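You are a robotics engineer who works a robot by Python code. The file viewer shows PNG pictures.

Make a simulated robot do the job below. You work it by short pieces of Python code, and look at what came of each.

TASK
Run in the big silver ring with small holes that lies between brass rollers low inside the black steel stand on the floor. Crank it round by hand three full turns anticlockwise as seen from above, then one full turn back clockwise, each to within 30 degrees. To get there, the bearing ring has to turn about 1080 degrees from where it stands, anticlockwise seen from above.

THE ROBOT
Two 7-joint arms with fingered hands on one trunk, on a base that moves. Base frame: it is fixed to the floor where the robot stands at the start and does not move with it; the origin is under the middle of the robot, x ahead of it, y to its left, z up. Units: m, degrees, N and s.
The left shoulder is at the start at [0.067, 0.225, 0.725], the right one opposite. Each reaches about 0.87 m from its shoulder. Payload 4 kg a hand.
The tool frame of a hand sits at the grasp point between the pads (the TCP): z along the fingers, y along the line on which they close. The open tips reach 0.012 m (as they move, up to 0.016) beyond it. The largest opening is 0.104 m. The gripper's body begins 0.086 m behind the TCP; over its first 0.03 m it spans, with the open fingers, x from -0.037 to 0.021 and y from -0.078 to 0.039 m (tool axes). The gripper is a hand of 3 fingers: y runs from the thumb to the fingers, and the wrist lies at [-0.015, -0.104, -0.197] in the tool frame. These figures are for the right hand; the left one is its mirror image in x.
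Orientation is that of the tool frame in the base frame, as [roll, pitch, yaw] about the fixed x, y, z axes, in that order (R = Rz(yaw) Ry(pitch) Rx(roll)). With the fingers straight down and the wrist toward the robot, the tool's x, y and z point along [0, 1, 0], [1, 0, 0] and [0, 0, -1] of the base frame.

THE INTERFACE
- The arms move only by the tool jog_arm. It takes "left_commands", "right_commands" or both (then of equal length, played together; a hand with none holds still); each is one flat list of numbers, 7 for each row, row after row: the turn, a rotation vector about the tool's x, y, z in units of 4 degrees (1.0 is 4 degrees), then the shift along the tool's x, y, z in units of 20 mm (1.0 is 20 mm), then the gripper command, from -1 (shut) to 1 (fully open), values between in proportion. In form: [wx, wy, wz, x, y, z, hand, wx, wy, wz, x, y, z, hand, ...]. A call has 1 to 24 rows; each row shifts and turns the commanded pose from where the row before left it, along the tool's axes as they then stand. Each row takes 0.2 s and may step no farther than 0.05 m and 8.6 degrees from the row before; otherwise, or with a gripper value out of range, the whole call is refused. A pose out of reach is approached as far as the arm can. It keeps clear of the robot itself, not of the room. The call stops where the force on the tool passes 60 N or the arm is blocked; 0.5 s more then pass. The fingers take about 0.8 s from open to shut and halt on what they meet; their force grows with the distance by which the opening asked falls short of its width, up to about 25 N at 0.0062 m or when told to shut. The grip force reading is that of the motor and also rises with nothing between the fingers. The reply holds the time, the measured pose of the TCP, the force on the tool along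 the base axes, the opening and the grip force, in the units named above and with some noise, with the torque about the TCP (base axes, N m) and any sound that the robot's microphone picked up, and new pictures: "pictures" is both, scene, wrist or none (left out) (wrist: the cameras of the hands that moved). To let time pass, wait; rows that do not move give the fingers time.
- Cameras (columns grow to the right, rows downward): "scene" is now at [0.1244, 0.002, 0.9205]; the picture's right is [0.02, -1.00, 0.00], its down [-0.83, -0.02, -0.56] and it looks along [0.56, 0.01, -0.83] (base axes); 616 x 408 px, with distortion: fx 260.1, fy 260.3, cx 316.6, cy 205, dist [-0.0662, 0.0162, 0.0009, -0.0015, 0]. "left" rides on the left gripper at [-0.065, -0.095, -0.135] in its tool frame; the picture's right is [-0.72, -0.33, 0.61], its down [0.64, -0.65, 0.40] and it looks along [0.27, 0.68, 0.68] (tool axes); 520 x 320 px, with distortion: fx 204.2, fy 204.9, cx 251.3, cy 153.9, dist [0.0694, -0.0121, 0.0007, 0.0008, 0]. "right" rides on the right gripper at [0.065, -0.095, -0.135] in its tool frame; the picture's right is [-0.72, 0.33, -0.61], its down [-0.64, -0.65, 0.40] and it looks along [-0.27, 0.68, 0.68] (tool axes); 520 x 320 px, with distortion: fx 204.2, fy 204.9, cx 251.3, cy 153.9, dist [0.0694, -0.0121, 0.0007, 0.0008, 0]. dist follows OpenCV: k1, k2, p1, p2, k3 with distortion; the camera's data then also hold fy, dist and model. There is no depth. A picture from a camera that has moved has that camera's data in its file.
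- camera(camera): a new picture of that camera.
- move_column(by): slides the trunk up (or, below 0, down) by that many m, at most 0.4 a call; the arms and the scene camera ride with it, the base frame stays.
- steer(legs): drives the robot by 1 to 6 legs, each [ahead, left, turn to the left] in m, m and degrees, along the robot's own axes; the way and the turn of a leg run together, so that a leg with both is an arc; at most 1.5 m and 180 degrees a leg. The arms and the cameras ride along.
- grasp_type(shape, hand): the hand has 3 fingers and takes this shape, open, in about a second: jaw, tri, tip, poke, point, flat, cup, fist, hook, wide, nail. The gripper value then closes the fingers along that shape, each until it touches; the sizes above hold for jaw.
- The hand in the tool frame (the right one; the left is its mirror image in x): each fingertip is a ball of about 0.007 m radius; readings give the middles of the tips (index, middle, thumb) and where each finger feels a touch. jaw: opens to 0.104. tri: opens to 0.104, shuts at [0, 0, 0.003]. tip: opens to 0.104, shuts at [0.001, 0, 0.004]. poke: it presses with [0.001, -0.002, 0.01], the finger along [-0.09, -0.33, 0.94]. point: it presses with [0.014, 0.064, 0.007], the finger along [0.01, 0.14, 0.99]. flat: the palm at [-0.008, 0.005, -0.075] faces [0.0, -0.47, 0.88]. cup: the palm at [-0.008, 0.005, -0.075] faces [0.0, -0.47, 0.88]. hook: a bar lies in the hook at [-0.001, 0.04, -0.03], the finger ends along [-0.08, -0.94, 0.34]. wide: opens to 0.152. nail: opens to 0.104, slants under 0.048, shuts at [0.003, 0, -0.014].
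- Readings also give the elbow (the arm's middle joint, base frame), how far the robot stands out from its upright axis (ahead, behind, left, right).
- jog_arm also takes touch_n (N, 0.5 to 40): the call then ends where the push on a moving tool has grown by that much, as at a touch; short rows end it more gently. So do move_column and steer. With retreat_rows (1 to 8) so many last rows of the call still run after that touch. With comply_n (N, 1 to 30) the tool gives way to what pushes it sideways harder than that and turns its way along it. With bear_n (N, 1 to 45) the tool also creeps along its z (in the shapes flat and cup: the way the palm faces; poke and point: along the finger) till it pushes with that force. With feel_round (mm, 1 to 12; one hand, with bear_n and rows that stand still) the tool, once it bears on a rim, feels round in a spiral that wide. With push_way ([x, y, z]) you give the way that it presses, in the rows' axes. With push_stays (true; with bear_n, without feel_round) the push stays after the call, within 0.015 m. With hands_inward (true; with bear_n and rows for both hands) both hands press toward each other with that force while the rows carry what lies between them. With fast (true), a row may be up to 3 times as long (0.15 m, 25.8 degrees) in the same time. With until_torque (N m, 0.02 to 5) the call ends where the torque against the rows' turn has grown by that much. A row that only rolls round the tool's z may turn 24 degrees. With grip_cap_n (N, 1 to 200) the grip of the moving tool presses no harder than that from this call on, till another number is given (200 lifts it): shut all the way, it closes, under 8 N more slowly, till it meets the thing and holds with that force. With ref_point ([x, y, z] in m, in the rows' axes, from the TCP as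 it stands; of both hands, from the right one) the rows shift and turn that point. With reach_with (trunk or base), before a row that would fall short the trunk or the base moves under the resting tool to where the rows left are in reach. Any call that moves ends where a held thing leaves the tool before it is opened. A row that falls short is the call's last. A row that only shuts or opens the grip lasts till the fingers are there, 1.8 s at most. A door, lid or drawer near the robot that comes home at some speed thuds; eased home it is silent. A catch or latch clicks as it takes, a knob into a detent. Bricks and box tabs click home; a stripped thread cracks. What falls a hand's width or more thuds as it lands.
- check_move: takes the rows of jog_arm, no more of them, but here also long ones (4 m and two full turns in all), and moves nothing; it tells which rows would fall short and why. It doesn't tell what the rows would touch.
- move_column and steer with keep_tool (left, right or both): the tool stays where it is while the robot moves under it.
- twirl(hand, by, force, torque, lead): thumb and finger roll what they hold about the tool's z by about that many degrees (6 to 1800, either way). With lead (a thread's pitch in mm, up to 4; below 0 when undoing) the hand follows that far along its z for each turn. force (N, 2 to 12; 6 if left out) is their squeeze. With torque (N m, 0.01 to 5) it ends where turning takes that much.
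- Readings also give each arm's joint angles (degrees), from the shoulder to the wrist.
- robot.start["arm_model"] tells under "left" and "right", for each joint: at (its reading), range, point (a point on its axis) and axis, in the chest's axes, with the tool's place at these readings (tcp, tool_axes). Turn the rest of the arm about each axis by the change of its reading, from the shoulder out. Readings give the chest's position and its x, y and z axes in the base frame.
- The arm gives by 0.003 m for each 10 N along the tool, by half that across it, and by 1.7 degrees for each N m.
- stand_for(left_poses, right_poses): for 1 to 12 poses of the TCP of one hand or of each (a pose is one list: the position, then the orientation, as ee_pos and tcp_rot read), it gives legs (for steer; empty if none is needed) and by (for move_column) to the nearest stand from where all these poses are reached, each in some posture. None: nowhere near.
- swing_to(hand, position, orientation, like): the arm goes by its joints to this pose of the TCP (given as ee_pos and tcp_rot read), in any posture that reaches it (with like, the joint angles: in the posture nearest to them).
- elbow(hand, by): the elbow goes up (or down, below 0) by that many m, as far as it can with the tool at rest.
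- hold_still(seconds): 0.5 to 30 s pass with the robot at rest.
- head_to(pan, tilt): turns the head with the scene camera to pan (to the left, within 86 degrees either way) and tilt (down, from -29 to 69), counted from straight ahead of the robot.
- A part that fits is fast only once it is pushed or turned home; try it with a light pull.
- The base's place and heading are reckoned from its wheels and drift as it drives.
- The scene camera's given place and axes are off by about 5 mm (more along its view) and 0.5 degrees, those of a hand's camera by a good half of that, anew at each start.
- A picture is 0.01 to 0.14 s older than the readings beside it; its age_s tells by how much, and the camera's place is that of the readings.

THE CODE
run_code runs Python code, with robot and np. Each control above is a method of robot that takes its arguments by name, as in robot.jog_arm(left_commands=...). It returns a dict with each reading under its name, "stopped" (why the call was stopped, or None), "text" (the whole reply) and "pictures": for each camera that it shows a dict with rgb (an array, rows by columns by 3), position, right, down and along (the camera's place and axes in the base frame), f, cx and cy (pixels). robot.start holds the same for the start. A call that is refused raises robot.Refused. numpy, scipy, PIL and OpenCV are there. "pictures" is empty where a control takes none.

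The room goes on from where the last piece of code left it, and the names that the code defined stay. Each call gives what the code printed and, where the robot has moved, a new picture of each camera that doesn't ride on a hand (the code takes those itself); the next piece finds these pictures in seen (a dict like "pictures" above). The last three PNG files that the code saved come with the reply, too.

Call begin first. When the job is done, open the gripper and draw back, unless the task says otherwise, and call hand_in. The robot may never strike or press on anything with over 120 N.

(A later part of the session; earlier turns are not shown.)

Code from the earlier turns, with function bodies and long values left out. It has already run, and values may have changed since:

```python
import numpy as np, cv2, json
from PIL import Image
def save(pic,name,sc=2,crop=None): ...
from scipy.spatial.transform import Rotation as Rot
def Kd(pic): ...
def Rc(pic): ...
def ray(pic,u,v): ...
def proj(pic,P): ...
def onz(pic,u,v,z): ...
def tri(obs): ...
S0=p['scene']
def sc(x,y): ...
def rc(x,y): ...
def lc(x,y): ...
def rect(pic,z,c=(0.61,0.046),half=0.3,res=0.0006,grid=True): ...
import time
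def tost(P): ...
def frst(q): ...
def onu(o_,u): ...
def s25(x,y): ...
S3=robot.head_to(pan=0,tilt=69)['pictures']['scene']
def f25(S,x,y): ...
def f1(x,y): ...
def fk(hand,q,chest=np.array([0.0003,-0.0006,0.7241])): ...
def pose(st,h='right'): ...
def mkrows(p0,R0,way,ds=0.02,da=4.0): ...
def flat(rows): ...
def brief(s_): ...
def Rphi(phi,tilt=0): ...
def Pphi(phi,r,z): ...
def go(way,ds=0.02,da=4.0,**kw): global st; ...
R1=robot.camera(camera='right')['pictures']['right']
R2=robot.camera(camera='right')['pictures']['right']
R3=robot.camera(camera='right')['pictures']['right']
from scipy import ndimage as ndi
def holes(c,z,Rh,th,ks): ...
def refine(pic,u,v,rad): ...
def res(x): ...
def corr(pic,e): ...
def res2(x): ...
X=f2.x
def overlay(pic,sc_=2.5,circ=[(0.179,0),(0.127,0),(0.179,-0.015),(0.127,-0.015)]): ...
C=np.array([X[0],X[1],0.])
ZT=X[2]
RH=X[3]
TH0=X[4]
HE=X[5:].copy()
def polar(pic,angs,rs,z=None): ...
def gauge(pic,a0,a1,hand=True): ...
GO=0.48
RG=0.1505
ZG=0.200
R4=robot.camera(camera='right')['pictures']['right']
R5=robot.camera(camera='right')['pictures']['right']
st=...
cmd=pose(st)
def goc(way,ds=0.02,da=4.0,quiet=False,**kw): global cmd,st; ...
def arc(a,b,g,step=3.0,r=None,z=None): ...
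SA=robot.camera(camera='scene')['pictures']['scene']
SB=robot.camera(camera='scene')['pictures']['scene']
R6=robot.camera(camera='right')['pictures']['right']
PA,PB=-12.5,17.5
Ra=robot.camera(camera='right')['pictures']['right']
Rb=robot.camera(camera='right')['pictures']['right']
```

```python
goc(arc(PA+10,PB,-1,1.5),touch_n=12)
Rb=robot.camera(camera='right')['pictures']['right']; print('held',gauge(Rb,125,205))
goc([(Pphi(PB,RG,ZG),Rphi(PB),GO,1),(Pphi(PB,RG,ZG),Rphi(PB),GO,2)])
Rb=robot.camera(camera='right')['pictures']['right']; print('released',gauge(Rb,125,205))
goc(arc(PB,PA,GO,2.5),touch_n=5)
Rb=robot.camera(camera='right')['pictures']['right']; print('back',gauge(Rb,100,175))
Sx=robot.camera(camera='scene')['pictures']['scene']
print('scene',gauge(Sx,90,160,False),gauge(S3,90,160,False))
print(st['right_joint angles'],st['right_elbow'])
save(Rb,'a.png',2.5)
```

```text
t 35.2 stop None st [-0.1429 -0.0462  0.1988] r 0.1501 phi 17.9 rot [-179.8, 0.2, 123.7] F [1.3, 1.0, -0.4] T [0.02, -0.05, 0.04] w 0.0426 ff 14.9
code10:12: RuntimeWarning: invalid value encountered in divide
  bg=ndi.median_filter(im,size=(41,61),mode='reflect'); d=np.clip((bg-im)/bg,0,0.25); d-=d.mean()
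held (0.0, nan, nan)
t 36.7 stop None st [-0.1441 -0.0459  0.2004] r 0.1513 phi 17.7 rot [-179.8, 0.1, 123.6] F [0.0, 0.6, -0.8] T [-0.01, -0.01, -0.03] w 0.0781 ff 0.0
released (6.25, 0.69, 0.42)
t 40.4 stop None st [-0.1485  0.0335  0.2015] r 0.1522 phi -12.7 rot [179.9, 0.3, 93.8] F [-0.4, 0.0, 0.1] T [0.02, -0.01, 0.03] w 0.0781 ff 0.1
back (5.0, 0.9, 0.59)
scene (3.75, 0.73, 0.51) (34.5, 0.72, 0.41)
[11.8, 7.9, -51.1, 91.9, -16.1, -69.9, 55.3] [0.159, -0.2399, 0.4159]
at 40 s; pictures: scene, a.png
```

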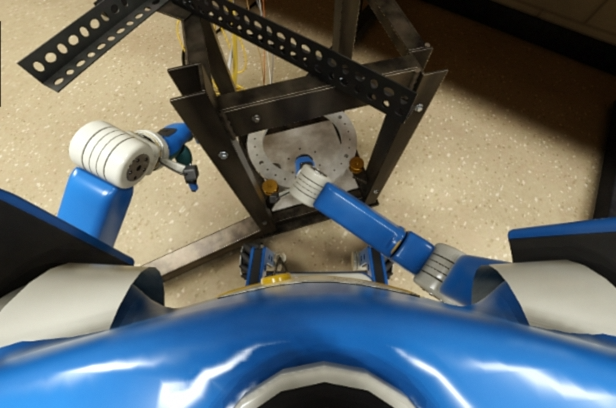

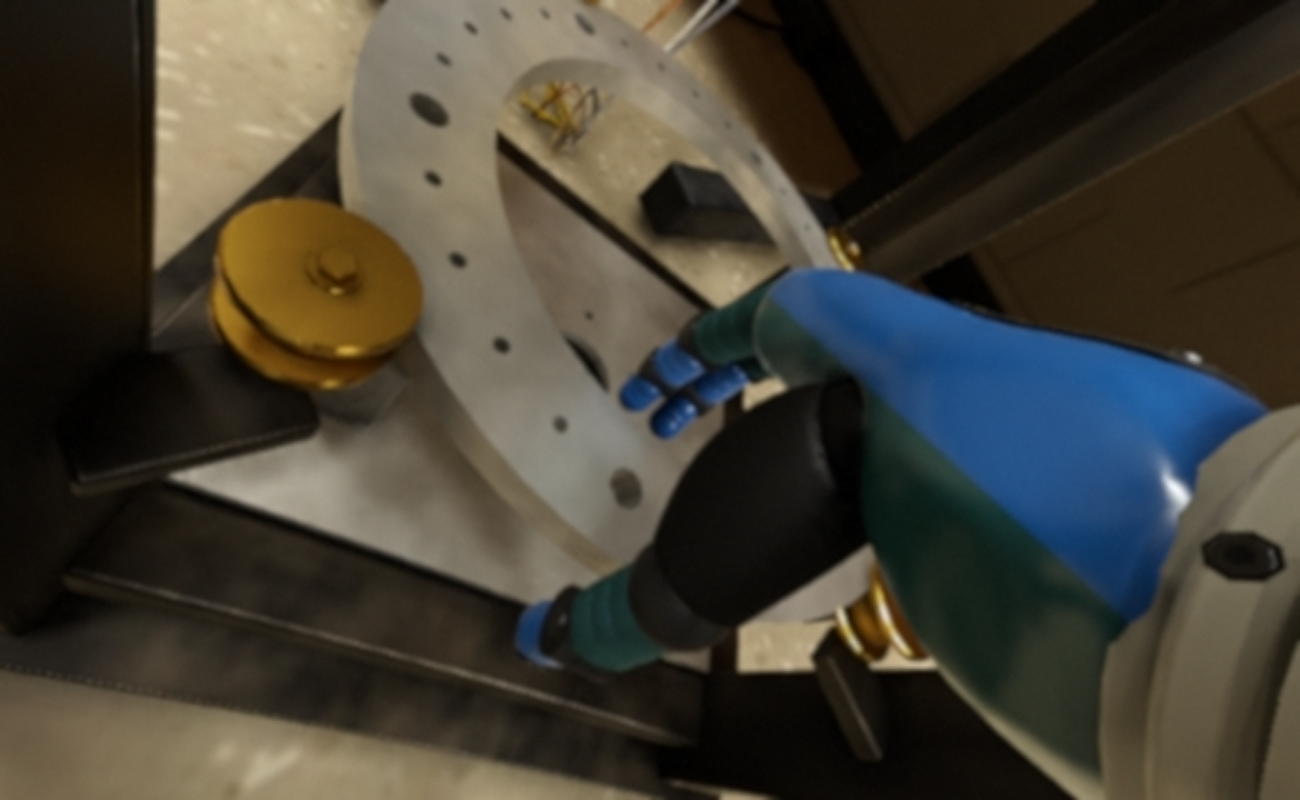

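```python
G0=35.4; total=29.6; log=[(29.6,Rb)]; peak=total
def look(phi):
    pic=robot.camera(camera='right')['pictures']['right']; a=196.2+phi
    return gauge(pic,a-80,a-8),pic
def upd(g,expect):
    return expect+((g[0]-G0-expect+30)%60-30)
class Abort(Exception): pass
def chk(tag,fmax=8):
    if st['stopped']: raise Abort(tag+': '+str(st['stopped']))
    if np.linalg.norm(st['right_wrist_force'])>fmax: brief(st); raise Abort(tag+': force')
    P,R=pose(st)
    if np.linalg.norm(P-cmd[0])>0.005: brief(st); raise Abort(tag+': pose')
    ex=[l for l in st['text'].split('\n') if 'sound' in l.lower() or 'hear' in l.lower()]
    if ex: print(tag,ex)
def stroke(a,b,ret=None):
    global total,peak
    goc([(Pphi(a,RG,ZG),Rphi(a),-1,1),(Pphi(a,RG,ZG),Rphi(a),-1,1)],quiet=True,grip_cap_n=15); chk('close')
    w=st['right_grip_width']
    if not 0.038<w<0.054 or st['right_finger_force']<8: brief(st); raise Abort('grip')
    goc(arc(a,b,-1,1.5),quiet=True,touch_n=12); chk('turn'); F=st['right_wrist_force']
    g1,_=look(b); t1=upd(g1,total+b-a)
    goc([(Pphi(b,RG,ZG),Rphi(b),GO,1),(Pphi(b,RG,ZG),Rphi(b),GO,1)],quiet=True); chk('open',5)
    if st['right_grip_width']<0.07: raise Abort('not open')
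    ret=a if ret is None else ret
    if ret!=b: goc(arc(b,ret,GO,2.5),quiet=True,touch_n=5); chk('return',5)
    g2,pic=look(ret); t2=upd(g2,total+b-a); d=t2-total; total=t2; peak=max(peak,total); log.append((total,pic))
    print('t %.0f held %.1f total %.1f d %.1f'%(st['time'],t1,t2,d),g2[1:],'w',w,'F',F,'err',np.round((pose(st)[0]-cmd[0])*1000,1),'elb',st['right_elbow'])
    if abs(d-(b-a))>4 or not g2[1]>0.6 or g2[1]-g2[2]<0.12: raise Abort('gauge')
for i in range(4): stroke(PA,PB)
print(st['robot x, y, heading'],st['chest position'],st['left_ee_pos'],st['left_wrist_force'])
```

```text
t 53 held 59.9 total 58.4 d 28.8 (0.82, 0.57) w 0.0444 F [-2.4, -2.5, 1.8] err [-0.1  0.8  0.8] elb [0.1608, -0.244, 0.4185]
t 66 held 88.6 total 87.3 d 29.0 (0.87, 0.56) w 0.0443 F [-2.3, -1.3, -0.5] err [-1.7  1.4 -1. ] elb [0.1577, -0.2411, 0.4153]
t 79 held 116.6 total 116.1 d 28.8 (0.91, 0.62) w 0.0447 F [-5.4, -3.1, -0.4] err [ 0.3  2.8 -0.2] elb [0.1564, -0.2397, 0.4138]
t 91 held 145.3 total 145.1 d 29.0 (0.8, 0.52) w 0.0438 F [-3.1, -3.9, -0.1] err [-0.9  4.5 -0.9] elb [0.1562, -0.2336, 0.4133]
[-0.0001, -0.0054, 0.1] [0.0008, 0.0013, 0.7233] [0.3996, 0.2581, 0.4151] [0.9, 0.1, 0.8]
at 91 s; pictures: scene
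```

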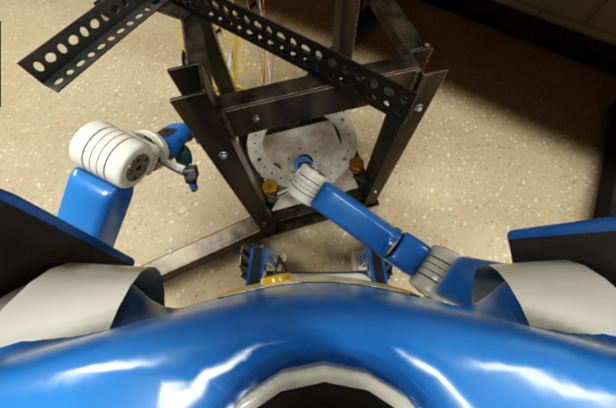

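```python
def stroke(a,b,ret=None):
    global total,peak,cmd
    cmd=pose(st)
    goc([(Pphi(a,RG,ZG),Rphi(a),-1,1),(Pphi(a,RG,ZG),Rphi(a),-1,1)],quiet=True,grip_cap_n=15); chk('close')
    w=st['right_grip_width']
    if not 0.038<w<0.054 or st['right_finger_force']<8: brief(st); raise Abort('grip')
    goc(arc(a,b,-1,1.5),quiet=True,touch_n=12); chk('turn',10); F=st['right_wrist_force']; eb=np.round((pose(st)[0]-cmd[0])*1000,1)
    g1,_=look(b); t1=upd(g1,total+b-a)
    goc([(Pphi(b,RG,ZG),Rphi(b),GO,1),(Pphi(b,RG,ZG),Rphi(b),GO,1)],quiet=True); chk('open',5)
    if st['right_grip_width']<0.07: raise Abort('not open')
    ret=a if ret is None else ret
    cmd=pose(st)
    if ret!=b: goc(arc(b,ret,GO,2.5),quiet=True,touch_n=5); chk('return',5)
    g2,pic=look(ret); t2=upd(g2,total+b-a); d=t2-total; total=t2; peak=max(peak,total); log.append((total,pic))
    print('t %.0f held %.1f total %.1f d %.1f'%(st['time'],t1,t2,d),g2[1:],'w',w,'F',F,'eb',eb,'err',np.round((pose(st)[0]-cmd[0])*1000,1),st['right_tcp_rot'],'elb',st['right_elbow'])
    if abs(d-(b-a))>4 or not g2[1]>0.6 or g2[1]-g2[2]<0.12: raise Abort('gauge')
cmd=pose(st); goc([(Pphi(PA,RG,ZG),Rphi(PA),GO,2)])
for i in range(4): stroke(PA,PB)
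print(st['robot x, y, heading'],st['chest position'],st['left_ee_pos'],st['left_wrist_force'])
```

```text
t 92.0 stop None st [-0.1464  0.0321  0.1993] r 0.1498 phi -12.4 rot [-179.9, 0.1, 93.8] F [0.1, 0.2, -0.7] T [-0.02, 0.03, 0.02] w 0.0788 ff 0.1
t 92.9 stop None st [-0.1463  0.0327  0.202 ] r 0.1499 phi -12.6 rot [179.9, -0.1, 93.4] F [-0.3, 0.4, -0.5] T [-0.01, -0.02, 0.0] w 0.0616 ff 0.2
Traceback (most recent call last):
  File "code15", line 19, in <module>
    for i in range(4): stroke(PA,PB)
                       ~~~~~~^^^^^^^
  File "code15", line 7, in stroke
    if not 0.038<w<0.054 or st['right_finger_force']<8: brief(st); raise Abort('grip')
                                                                   ^^^^^^^^^^^^^^^^^^^
Abort: grip
at 93 s; pictures: scene
```

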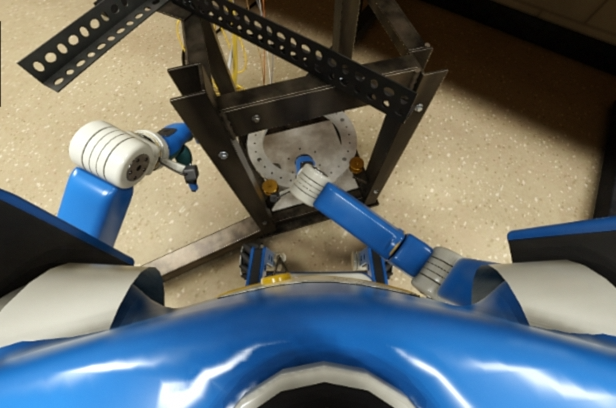

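```python
def grip(g,**kw):
    global st
    st=robot.jog_arm(right_commands=[0,0,0,0,0,0,g]*2,**kw)
def stroke(a,b,ret=None):
    global total,peak,cmd
    grip(-1,grip_cap_n=15); chk('close')
    w=st['right_grip_width']
    if not 0.038<w<0.054 or st['right_finger_force']<8: brief(st); raise Abort('grip')
    goc(arc(a,b,-1,1.5),quiet=True,touch_n=12); chk('turn',10); F=st['right_wrist_force']; eb=np.round((pose(st)[0]-cmd[0])*1000,1)
    g1,_=look(b); t1=upd(g1,total+b-a)
    grip(GO); chk('open',5)
    if st['right_grip_width']<0.07: raise Abort('not open')
    ret=a if ret is None else ret
    cmd=pose(st)
    if ret!=b: goc(arc(b,ret,GO,2.5),quiet=True,touch_n=5); chk('return',5)
    g2,pic=look(ret); t2=upd(g2,total+b-a); d=t2-total; total=t2; peak=max(peak,total); log.append((total,pic))
    print('t %.0f held %.1f total %.1f d %.1f'%(st['time'],t1,t2,d),g2[1:],'w',w,'F',F,'eb',eb,'err',np.round((pose(st)[0]-cmd[0])*1000,1),st['right_tcp_rot'],'elb',st['right_elbow'])
    if abs(d-(b-a))>4 or not g2[1]>0.6 or g2[1]-g2[2]<0.12: raise Abort('gauge')
g,_=look(PA); print(g,upd(g,total))
for i in range(4): stroke(PA,PB)
print(st['robot x, y, heading'],st['chest position'],st['left_ee_pos'],st['left_wrist_force'])
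```

```text
(0.75, 0.87, 0.56) 145.35
t 106 held 174.1 total 172.8 d 27.8 (0.9, 0.57) w 0.0437 F [-0.6, -1.3, -0.2] eb [-1.4  0.9  0.6] err [-0.1  1.6 -1.6] [-180.0, 0.1, 93.9] elb [0.1486, -0.2351, 0.4123]
t 119 held 202.8 total 203.1 d 30.2 (0.8, 0.5) w 0.0439 F [-0.5, -2.1, -1.5] eb [-0.4  1.  -1.2] err [-0.4 -0.1 -0.1] [-179.9, -0.2, 93.9] elb [0.1534, -0.2403, 0.412]
t 131 held 232.1 total 231.1 d 28.0 (0.87, 0.56) w 0.0448 F [-0.5, 0.0, 1.6] eb [-0.3  0.6 -1.1] err [ 0.5  1.6 -1.1] [-179.9, -0.2, 93.8] elb [0.1493, -0.2374, 0.4122]
t 144 held 260.9 total 260.4 d 29.3 (0.88, 0.54) w 0.043 F [-3.7, -4.0, 2.4] eb [-0.9  1.3 -0.4] err [ 1.3  0.5 -0.8] [179.9, 0.0, 94.2] elb [0.1636, -0.2449, 0.4166]
[-0.0001, -0.0054, 0.1] [0.0007, 0.0014, 0.7235] [0.3996, 0.2581, 0.4151] [-0.1, 0.1, -0.3]
at 144 s; pictures: scene
```

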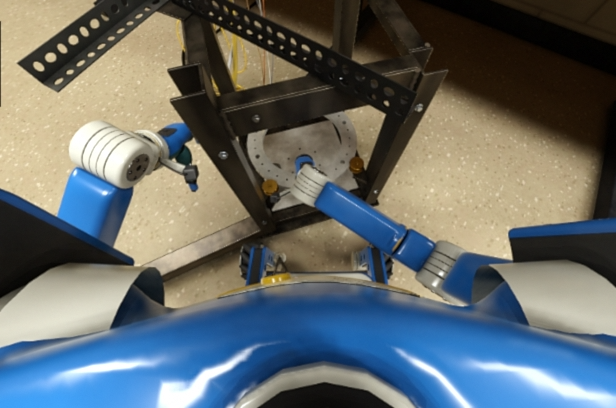

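```python
t0=time.time()
for i in range(7): stroke(PA,PB)
print(time.time()-t0,st['robot x, y, heading'],st['chest position'],st['left_ee_pos'],st['left_wrist_force'])
save(log[-1][1],'a.png',2)
```

```text
t 156 held 288.9 total 287.9 d 27.5 (0.9, 0.59) w 0.0448 F [-2.2, -1.9, 0.0] eb [ 0.6  2.2 -0.2] err [-1.9 -0.7  0.3] [180.0, 0.3, 93.6] elb [0.1579, -0.2454, 0.4155]
t 170 held 317.6 total 317.6 d 29.8 (0.91, 0.52) w 0.0448 F [-2.9, -3.4, -0.4] eb [ 1.1 -1.6 -1.1] err [0.8 3.6 0.6] [179.8, 0.2, 93.8] elb [0.1563, -0.2392, 0.4147]
t 182 held 347.1 total 346.6 d 29.0 (0.91, 0.59) w 0.0439 F [-3.0, -2.5, -0.4] eb [-1.3  3.   0.3] err [ 2.6  1.6 -0.5] [179.9, 0.3, 93.7] elb [0.1544, -0.2409, 0.4136]
t 195 held 376.9 total 375.6 d 29.0 (0.91, 0.52) w 0.0433 F [-0.1, -1.4, -1.2] eb [0.8 2.3 0.1] err [ 0.2 -0.1 -0.5] [-179.9, 0.1, 94.1] elb [0.1536, -0.2398, 0.4138]
t 208 held 404.9 total 404.9 d 29.2 (0.81, 0.54) w 0.0452 F [-2.7, -2.8, 0.5] eb [ 1.2  0.7 -1.4] err [-3.6 -0.3  0.9] [-179.9, 0.2, 94.0] elb [0.1496, -0.2395, 0.4141]
t 221 held 435.4 total 434.1 d 29.2 (0.87, 0.52) w 0.0456 F [-5.0, -3.3, 2.3] eb [-1.2 -1.7  1.1] err [-1.2  3.9  1.5] [-180.0, 0.1, 94.0] elb [0.1499, -0.2341, 0.4119]
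t 235 held 464.1 total 464.1 d 30.0 (0.91, 0.6) w 0.0436 F [-6.3, -3.9, 2.3] eb [ 0.   3.3 -0.3] err [-0.   1.2  0.4] [179.8, 0.0, 93.6] elb [0.1588, -0.2422, 0.4114]
156.12303686141968 [-0.0001, -0.0054, 0.1] [0.0006, 0.0008, 0.7239] [0.3996, 0.2581, 0.4151] [0.2, -1.1, -0.3]
at 235 s; pictures: scene, a.png
```

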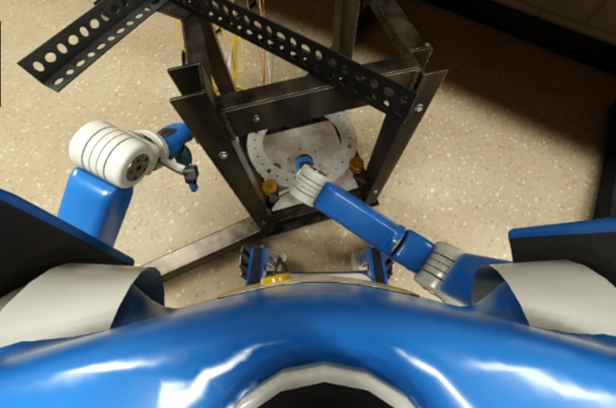

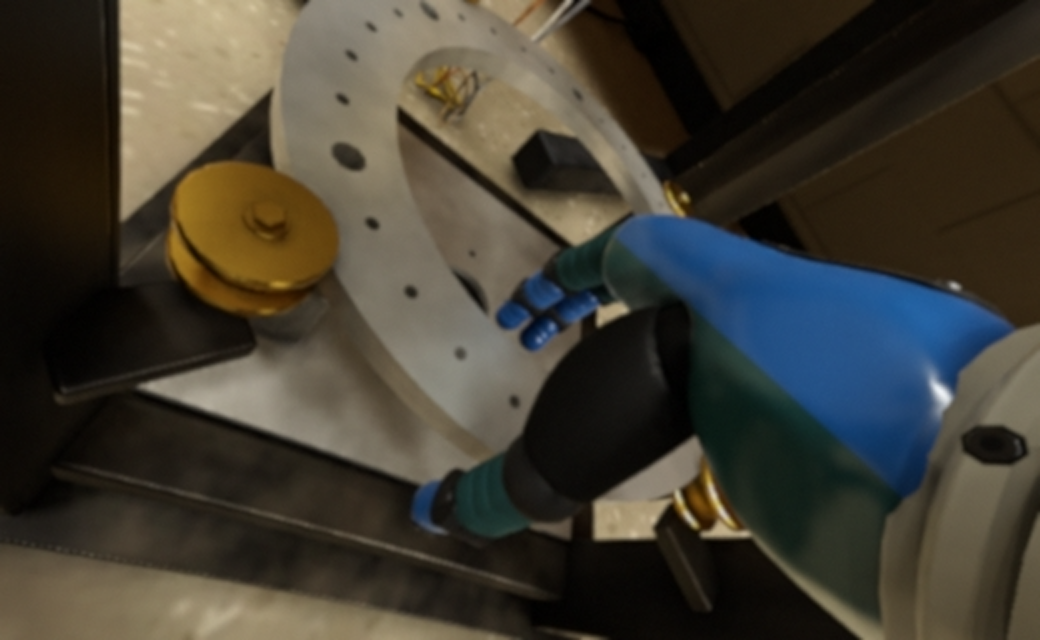

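```python
def blend():
    global cmd
    P,R=pose(st); cmd=(0.5*(P+cmd[0]),cmd[1]@Rot.from_rotvec(0.5*Rot.from_matrix(cmd[1].T@R).as_rotvec()).as_matrix())
def stroke(a,b,ret=None):
    global total,peak,cmd
    grip(-1,grip_cap_n=15); chk('close')
    w=st['right_grip_width']
    if not 0.038<w<0.054 or st['right_finger_force']<8: brief(st); raise Abort('grip')
    blend()
    goc(arc(a,b,-1,1.5),quiet=True,touch_n=12); chk('turn',10); F=st['right_wrist_force']; eb=np.round((pose(st)[0]-cmd[0])*1000,1)
    g1,_=look(b); t1=upd(g1,total+b-a)
    grip(GO); chk('open',5)
    if st['right_grip_width']<0.07: raise Abort('not open')
    ret=a if ret is None else ret
    blend()
    if ret!=b: goc(arc(b,ret,GO,2.5),quiet=True,touch_n=5); chk('return',5)
    g2,pic=look(ret); t2=upd(g2,total+b-a); d=t2-total; total=t2; peak=max(peak,total); log.append((total,pic))
    print('t %.0f held %.1f total %.1f d %.1f'%(st['time'],t1,t2,d),g2[1:],'w',w,'F',F,'eb',eb,'err',np.round((pose(st)[0]-cmd[0])*1000,1),st['right_tcp_rot'],'elb',st['right_elbow'])
    if abs(d-(b-a))>4 or not g2[1]>0.6 or g2[1]-g2[2]<0.12: raise Abort('gauge')
for i in range(7): stroke(PA,PB)
print(st['robot x, y, heading'],st['chest position'],st['left_ee_pos'],st['left_wrist_force'])
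```

```text
t 247 held 493.6 total 493.1 d 29.0 (0.91, 0.55) w 0.0437 F [-1.1, -2.0, 2.1] eb [0.5 2.2 0.1] err [0.9 2.4 0.5] [179.8, 0.0, 93.8] elb [0.1574, -0.2407, 0.4138]
t 259 held 522.9 total 522.6 d 29.5 (0.92, 0.6) w 0.0441 F [-1.4, -1.4, 0.5] eb [0.2 0.4 0.4] err [0.4 2.4 2. ] [-179.9, -0.3, 94.0] elb [0.1618, -0.2451, 0.4164]
t 271 held 552.1 total 552.1 d 29.5 (0.86, 0.52) w 0.0448 F [-2.4, -1.2, -0.1] eb [0.9 0.  0.1] err [-1.1  0.6  0.6] [179.7, 0.0, 94.0] elb [0.156, -0.2449, 0.4146]
t 283 held 581.4 total 580.4 d 28.2 (0.93, 0.6) w 0.0446 F [-1.4, -1.2, 1.5] eb [-0.3  1.6  0.4] err [-0.6  1.3  0.5] [-179.7, -0.2, 93.8] elb [0.152, -0.2409, 0.4159]
t 295 held 610.1 total 609.4 d 29.0 (0.9, 0.53) w 0.0456 F [-2.9, -2.8, 1.1] eb [-1.2  1.6  0.1] err [-1.7  0.1 -0.2] [179.9, 0.0, 93.8] elb [0.1485, -0.241, 0.412]
t 309 held 638.9 total 638.4 d 29.0 (0.91, 0.59) w 0.0443 F [-3.5, -2.6, 1.6] eb [-0.6  0.4 -0.1] err [-0.8  3.1 -0.9] [-179.9, 0.0, 93.5] elb [0.1511, -0.2382, 0.4146]
t 321 held 669.4 total 667.6 d 29.2 (0.89, 0.54) w 0.0441 F [-2.6, -2.0, -0.9] eb [ 0.4  0.6 -1.3] err [-3.1  0.6  0.8] [-179.8, 0.0, 93.5] elb [0.1499, -0.2398, 0.411]
[-0.0001, -0.0054, 0.1] [0.0012, 0.0022, 0.7241] [0.3996, 0.2581, 0.4151] [0.3, -0.5, -1.2]
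at 321 s; pictures: scene
```

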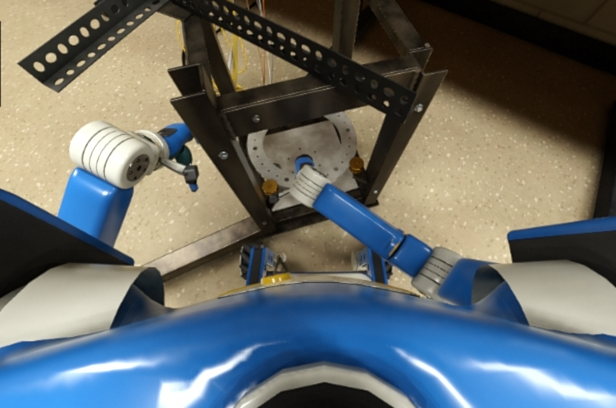

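```python
for i in range(7): stroke(PA,PB)
print(st['robot x, y, heading'],st['chest position'],st['left_ee_pos'],st['left_wrist_force'])
```

```text
t 334 held 697.9 total 696.9 d 29.2 (0.92, 0.58) w 0.0466 F [-3.2, -2.9, -0.3] eb [-1.8  0.2  1.3] err [ 0.4  1.6 -0.8] [179.8, 0.0, 93.7] elb [0.1636, -0.2427, 0.4165]
t 347 held 727.9 total 726.4 d 29.5 (0.85, 0.51) w 0.0428 F [-2.5, -1.8, 2.0] eb [2.5 1.3 0.4] err [-1.9  2.5 -0.8] [-179.9, 0.0, 93.6] elb [0.1589, -0.239, 0.4127]
t 361 held 756.9 total 755.6 d 29.2 (0.89, 0.59) w 0.0452 F [-4.5, -2.9, -0.4] eb [0.5 0.5 0.7] err [0.3 0.7 1.7] [180.0, 0.1, 93.8] elb [0.1547, -0.2375, 0.4133]
t 374 held 786.6 total 785.6 d 30.0 (0.79, 0.54) w 0.0431 F [-3.5, -1.6, 4.6] eb [0.4 0.8 0.9] err [-1.5  0.4  0.5] [-180.0, 0.1, 93.6] elb [0.1484, -0.2406, 0.4117]
t 387 held 815.1 total 814.4 d 28.8 (0.91, 0.61) w 0.0453 F [-3.7, -2.3, 1.5] eb [ 0.9  0.8 -0.1] err [-0.9  2.5  0.6] [-179.8, 0.0, 93.9] elb [0.1478, -0.2322, 0.4152]
t 399 held 844.6 total 844.4 d 30.0 (0.91, 0.61) w 0.0438 F [-1.1, -0.9, 1.9] eb [ 0.9  0.2 -0.6] err [ 0.5  1.3 -0.4] [180.0, 0.3, 93.7] elb [0.1547, -0.241, 0.4136]
t 412 held 873.6 total 872.6 d 28.2 (0.91, 0.59) w 0.0423 F [1.7, 0.5, 0.0] eb [0.8 2.2 0.2] err [-1.4  1.6  0.8] [-179.9, -0.2, 93.6] elb [0.1549, -0.2417, 0.4129]
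[-0.0001, -0.0054, 0.1] [0.0013, 0.0014, 0.7232] [0.3996, 0.2581, 0.4151] [0.2, 0.0, 0.4]
at 412 s; pictures: scene
```

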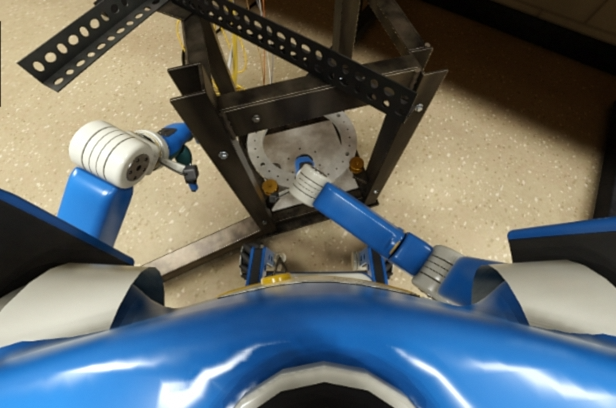

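```python
for i in range(7): stroke(PA,PB)
print(total,len(log))
def tex(pic,tot,a0=108,a1=178):
    # strip in ring coordinates
    angs=np.arange(a0,a1,0.5); rs=np.arange(0.130,0.168,0.001)
    im=polar(corr(pic,HE),angs,rs).astype(float).mean(2); return angs-tot,im
strips=[tex(R6,0)]+[tex(pc,t_) for t_,pc in log]
tots=[0]+[t_ for t_,_ in log]
M=np.median([np.log(s_[1]) for s_ in strips],0)
H=[]
for a_,im in strips:
    d=np.log(im)-M; d-=np.median(d); H.append(d)
canvas=np.zeros((4,38,720));cnt=np.zeros((4,38,720))
for (a_,im),d in zip(strips,H):
    for j,a in enumerate(a_):
        x=178-a; k=int(x//360); jj=int(round((x%360)*2))%720
        if k<4: canvas[k,:,jj]+=d[:38,j]; cnt[k,:,jj]+=1
T=canvas/np.maximum(cnt,1)
im=np.clip(128+T*900,0,255).astype(np.uint8)
Image.fromarray(cv2.resize(np.concatenate([np.pad(x,((0,4),(0,0))) for x in im],0),None,fx=2,fy=4,interpolation=cv2.INTER_CUBIC)).save('a.png')
Image.fromarray(np.concatenate([cv2.resize(x['rgb'][:260,60:320],None,fx=2.5,fy=2.5,interpolation=cv2.INTER_CUBIC) for x in (R6,log[-1][1])],1)).save('b.png')
```

```text
t 424 held 903.4 total 902.1 d 29.5 (0.91, 0.62) w 0.046 F [-1.5, -2.2, -1.1] eb [0.5 2.  1.1] err [-0.5 -0.7  1.3] [-179.8, 0.0, 93.9] elb [0.154, -0.2382, 0.4144]
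t 438 held 931.4 total 931.1 d 29.0 (0.9, 0.58) w 0.0432 F [1.6, 0.1, -2.0] eb [0.1 1.7 0.1] err [-0.7  1.6 -0.3] [179.9, 0.1, 93.9] elb [0.1537, -0.2394, 0.412]
t 450 held 961.9 total 960.4 d 29.2 (0.87, 0.59) w 0.0437 F [-1.2, -1.2, 2.3] eb [ 1.9 -0.6  0.4] err [-1.2  2.9 -0.5] [-179.8, 0.1, 93.8] elb [0.1512, -0.234, 0.4131]
t 462 held 992.4 total 990.6 d 30.2 (0.9, 0.56) w 0.0456 F [-2.0, -1.9, 1.3] eb [-0.2 -2.1 -0.2] err [1.2 1.1 0.6] [-179.9, 0.1, 93.6] elb [0.1507, -0.2348, 0.41]
t 474 held 1021.1 total 1020.6 d 30.0 (0.91, 0.62) w 0.0434 F [-1.8, -2.4, 2.1] eb [1.7 2.  0.2] err [-2.4  3.1  1.3] [-180.0, 0.0, 94.0] elb [0.1454, -0.235, 0.4148]
t 487 held 1051.8 total 1051.1 d 30.5 (0.79, 0.51) w 0.0444 F [-3.8, -4.1, 4.3] eb [ 1.  -1.4  0.5] err [0.2 2.2 1.7] [180.0, -0.2, 93.5] elb [0.1538, -0.239, 0.4147]
t 501 held 1080.3 total 1079.3 d 28.2 (0.89, 0.57) w 0.0437 F [-2.5, -1.5, 4.3] eb [-0.9  0.7  0.1] err [1.2 0.  0.2] [-180.0, 0.1, 94.1] elb [0.153, -0.2364, 0.4129]
1079.35 37
at 501 s; pictures: scene, a.png, b.png
```

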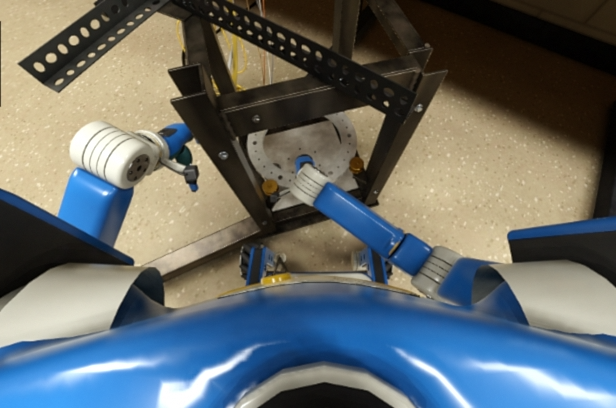

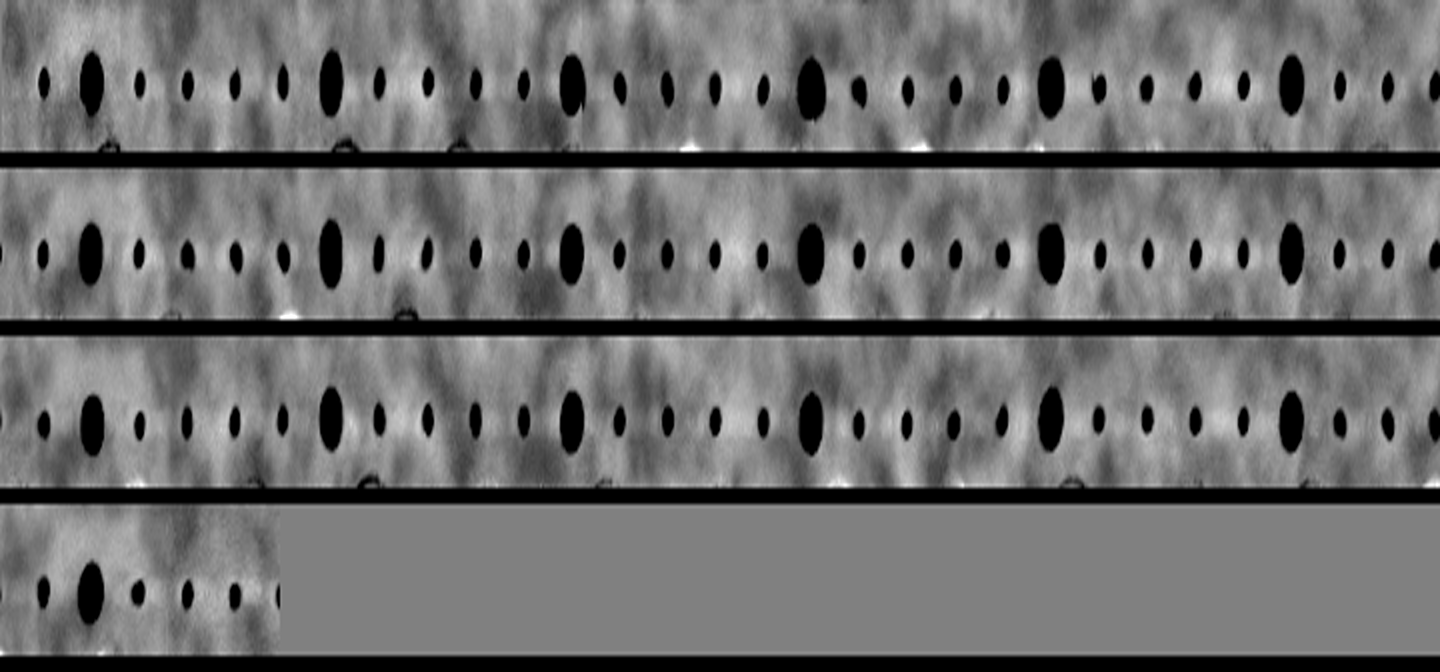

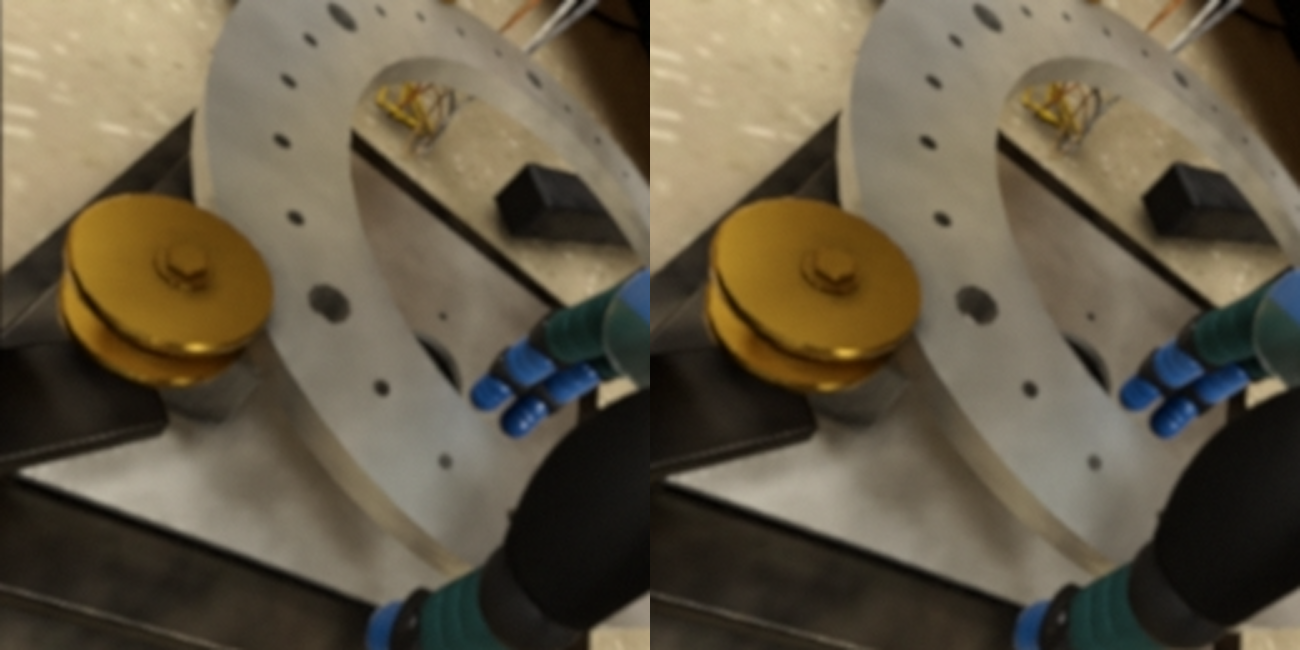

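```python
st=robot.hold_still(seconds=2)
g,_=look(PA); print(g,upd(g,total)); TOP=total
def back(n=30.0):
    blend(); goc(arc(PA,PA+n,GO,2.5),quiet=True,touch_n=5); chk('reach',5)
    stroke(PA+n,PA,ret=PA)
for i in range(6): back()
print(st['robot x, y, heading'],st['chest position'],st['left_ee_pos'],st['left_wrist_force'])
```

```text
(34.75, 0.89, 0.58) 1079.35
t 515 held 1051.1 total 1051.1 d -28.2 (0.88, 0.57) w 0.0449 F [2.0, 0.6, 0.4] eb [-0.5  1.3 -1.4] err [-0.4  0.8 -1. ] [-180.0, -0.2, 93.9] elb [0.1491, -0.2346, 0.4143]
t 527 held 1021.6 total 1021.6 d -29.5 (0.91, 0.62) w 0.0433 F [-2.5, 0.5, 0.0] eb [1.  0.1 1.9] err [ 0.6 -0.1  1.2] [-179.8, 0.3, 93.5] elb [0.1486, -0.2376, 0.4153]
t 540 held 992.9 total 993.4 d -28.2 (0.82, 0.51) w 0.043 F [-1.6, 1.1, -3.0] eb [ 1.2 -1.2 -1.5] err [ 0.3 -0.9  1. ] [179.9, 0.1, 93.7] elb [0.1632, -0.2463, 0.419]
t 552 held 963.6 total 963.6 d -29.8 (0.85, 0.57) w 0.0453 F [-2.4, -0.9, 0.1] eb [ 1.9 -0.5 -1.2] err [ 1.1 -0.3 -0.8] [180.0, 0.0, 93.8] elb [0.1614, -0.2449, 0.4175]
t 564 held 934.4 total 934.9 d -28.8 (0.87, 0.56) w 0.0428 F [-0.1, -0.2, -0.5] eb [ 0.5 -0.1 -1.3] err [ 0.4 -0.4  0.7] [179.9, 0.3, 93.7] elb [0.1631, -0.2502, 0.4166]
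t 576 held 905.4 total 905.4 d -29.5 (0.78, 0.5) w 0.0432 F [1.5, -0.3, 3.0] eb [ 1.  -0.2 -0.1] err [ 0.3  0.5 -1.3] [-179.8, 0.0, 94.0] elb [0.1607, -0.2452, 0.4167]
[-0.0001, -0.0054, 0.1] [0.001, 0.0003, 0.7243] [0.3996, 0.2581, 0.4152] [-0.3, 1.0, -0.4]
at 577 s; pictures: scene
```

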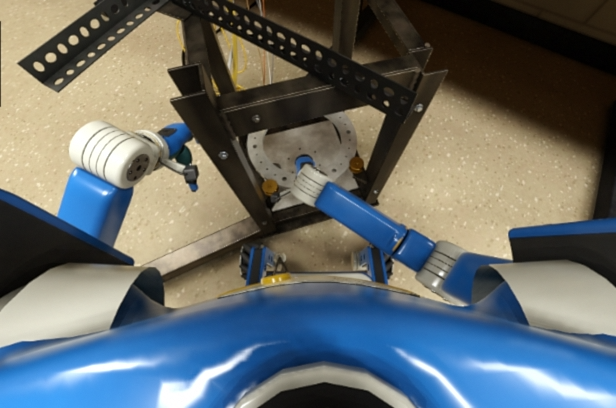

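```python
for i in range(8):
    rem=total-720
    if rem<2.5: break
    back(min(30.0,rem+0.7))
print(total,peak)
a_,im=tex(log[-1][1],total); d=np.log(im)-M; d-=np.median(d)
d0=H[0]; msk=(np.abs(d)<0.1)&(np.abs(d0)<0.1)
sm=lambda x: ndi.gaussian_filter(np.clip(x,-0.1,0.1)*msk,2)
print('texture match with start',np.corrcoef(sm(d)[msk],sm(d0)[msk])[0,1])
Image.fromarray(cv2.resize(np.clip(128+np.concatenate([d0,d],0)*900,0,255).astype(np.uint8),None,fx=5,fy=5,interpolation=cv2.INTER_CUBIC)).save('a.png')
```

```text
t 590 held 876.6 total 876.9 d -28.5 (0.9, 0.59) w 0.0452 F [0.7, -0.1, -3.3] eb [ 1.3 -1.6  1.3] err [ 0.3 -0.8  0.9] [179.6, 0.1, 93.8] elb [0.1586, -0.2468, 0.4185]
t 602 held 847.1 total 846.6 d -30.2 (0.9, 0.57) w 0.0459 F [0.8, 0.3, -3.2] eb [ 1.3  1.  -0.4] err [0.4 0.  0.7] [-179.5, -0.2, 93.6] elb [0.1591, -0.2463, 0.4169]
t 614 held 818.1 total 817.9 d -28.8 (0.93, 0.62) w 0.0438 F [5.4, 0.7, 0.7] eb [ 0.1 -0.1 -0.9] err [0.3 0.  0.3] [179.9, -0.2, 93.8] elb [0.1583, -0.245, 0.4202]
t 626 held 788.6 total 789.4 d -28.5 (0.85, 0.52) w 0.0445 F [-3.2, 0.6, 1.6] eb [ 1.8 -0.9 -0.8] err [ 0.9 -0.4 -0.8] [-180.0, -0.1, 93.7] elb [0.157, -0.2383, 0.4148]
t 638 held 760.1 total 760.1 d -29.2 (0.87, 0.57) w 0.0446 F [0.9, 0.0, -2.0] eb [-0.6 -0.9 -1.2] err [-0.4  0.4  0.7] [179.9, 0.2, 93.9] elb [0.154, -0.24, 0.4158]
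t 650 held 730.9 total 730.9 d -29.2 (0.91, 0.52) w 0.0432 F [-2.7, 0.7, 0.7] eb [ 1.9  0.2 -1.7] err [ 1.2  0.1 -0.3] [-179.8, -0.2, 93.6] elb [0.1526, -0.2397, 0.4132]
t 658 held 719.9 total 719.9 d -11.0 (0.86, 0.56) w 0.0451 F [1.4, 0.9, 0.5] eb [-0.  0.  0.] err [-0.3 -0.2 -0.2] [-179.9, 0.3, 93.6] elb [0.1512, -0.2399, 0.4164]
719.85 1079.35
code22:7: RuntimeWarning: divide by zero encountered in log
  a_,im=tex(log[-1][1],total); d=np.log(im)-M; d-=np.median(d)
texture match with start 0.9102659683770954
at 658 s; pictures: scene, a.png
```

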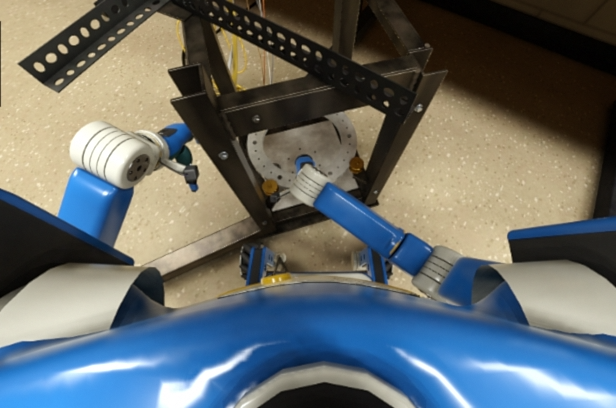

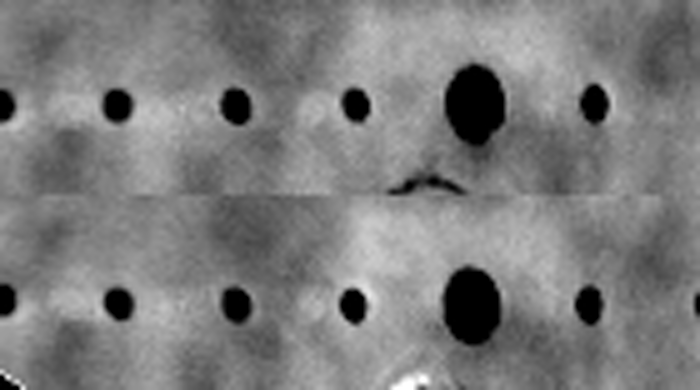

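```python
blend(); goc(arc(PA,0,GO,2.5),touch_n=5)
goc([(Pphi(0,RG,0.265),Rphi(0),GO)],ds=0.01,touch_n=5)
grip(1,grip_cap_n=200)
wayo=[(frst([-0.215,-0.02,0.30]),Rphi(0),1),(frst([-0.29,-0.06,0.32]),Rphi(0),1)]
ck=robot.check_move(right_commands=flat(mkrows(*cmd,wayo,0.012)))['text']; print(ck)
if ck.startswith('every row'): goc(wayo,ds=0.012,touch_n=5)
st=robot.hold_still(seconds=2); brief(st)
Rf=robot.camera(camera='right')['pictures']['right']
Sf=robot.head_to(pan=1,tilt=55.7)['pictures']['scene']
g=gauge(Rf,110,220); print(g,upd(g,total),'scene now/start',gauge(Sf,95,200,False),gauge(S0,95,200,False))
Image.fromarray(np.concatenate([S0['rgb'],Sf['rgb']],1)).save('a.png'); save(Rf,'b.png',2)
```

```text
t 659.9 stop None st [-0.1503 -0.001   0.1993] r 0.1504 phi 0.4 rot [-180.0, 0.0, 106.4] F [0.1, 0.2, 0.2] T [0.01, 0.0, -0.02] w 0.0755 ff 0.0
t 663.0 stop None st [-0.1519 -0.0018  0.2661] r 0.1519 phi 0.7 rot [179.9, 0.0, 106.4] F [0.0, 0.2, 0.1] T [0.01, 0.01, 0.0] w 0.0755 ff 0.0
every row is in reach
right fingertips at the last pose, as now bent (base frame): [[0.397, -0.073, 0.317], [0.403, -0.089, 0.316], [0.286, -0.112, 0.319]]
t 671.1 stop None st [-0.2912 -0.0599  0.3201] r 0.2973 phi 11.6 rot [179.9, -0.1, 106.4] F [-0.4, 0.0, -0.2] T [-0.03, 0.0, 0.01] w 0.1039 ff 0.0
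t 673.1 stop None st [-0.2912 -0.0597  0.32  ] r 0.2973 phi 11.6 rot [-180.0, -0.1, 106.4] F [0.3, 0.6, -0.3] T [-0.02, -0.02, -0.03] w 0.1039 ff 0.0
(35.25, 0.92, 0.6) 719.85 scene now/start (34.0, 0.8, 0.54) (34.75, 0.8, 0.54)
at 674 s; pictures: scene, a.png, b.png
```

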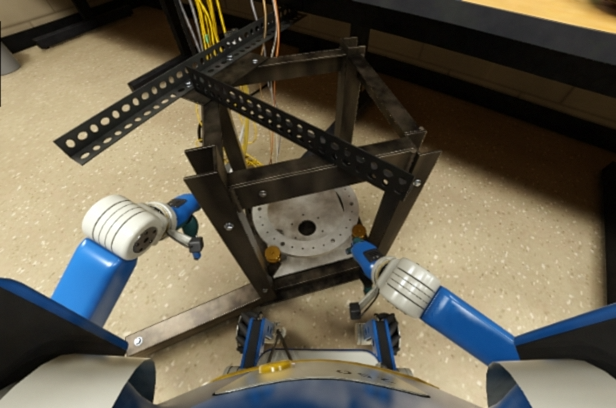

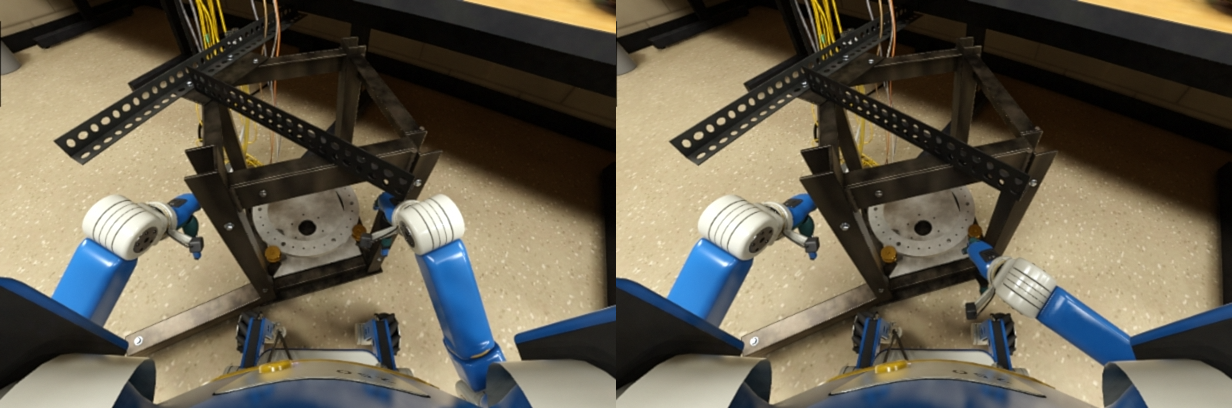

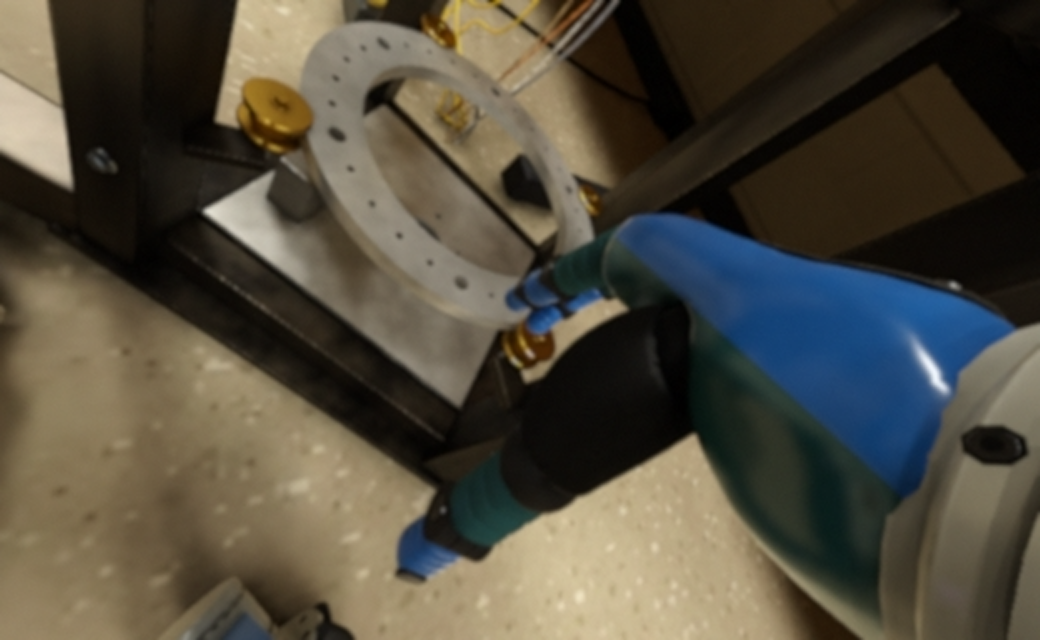

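Request:
hand_in()

```text
Handed in.
```

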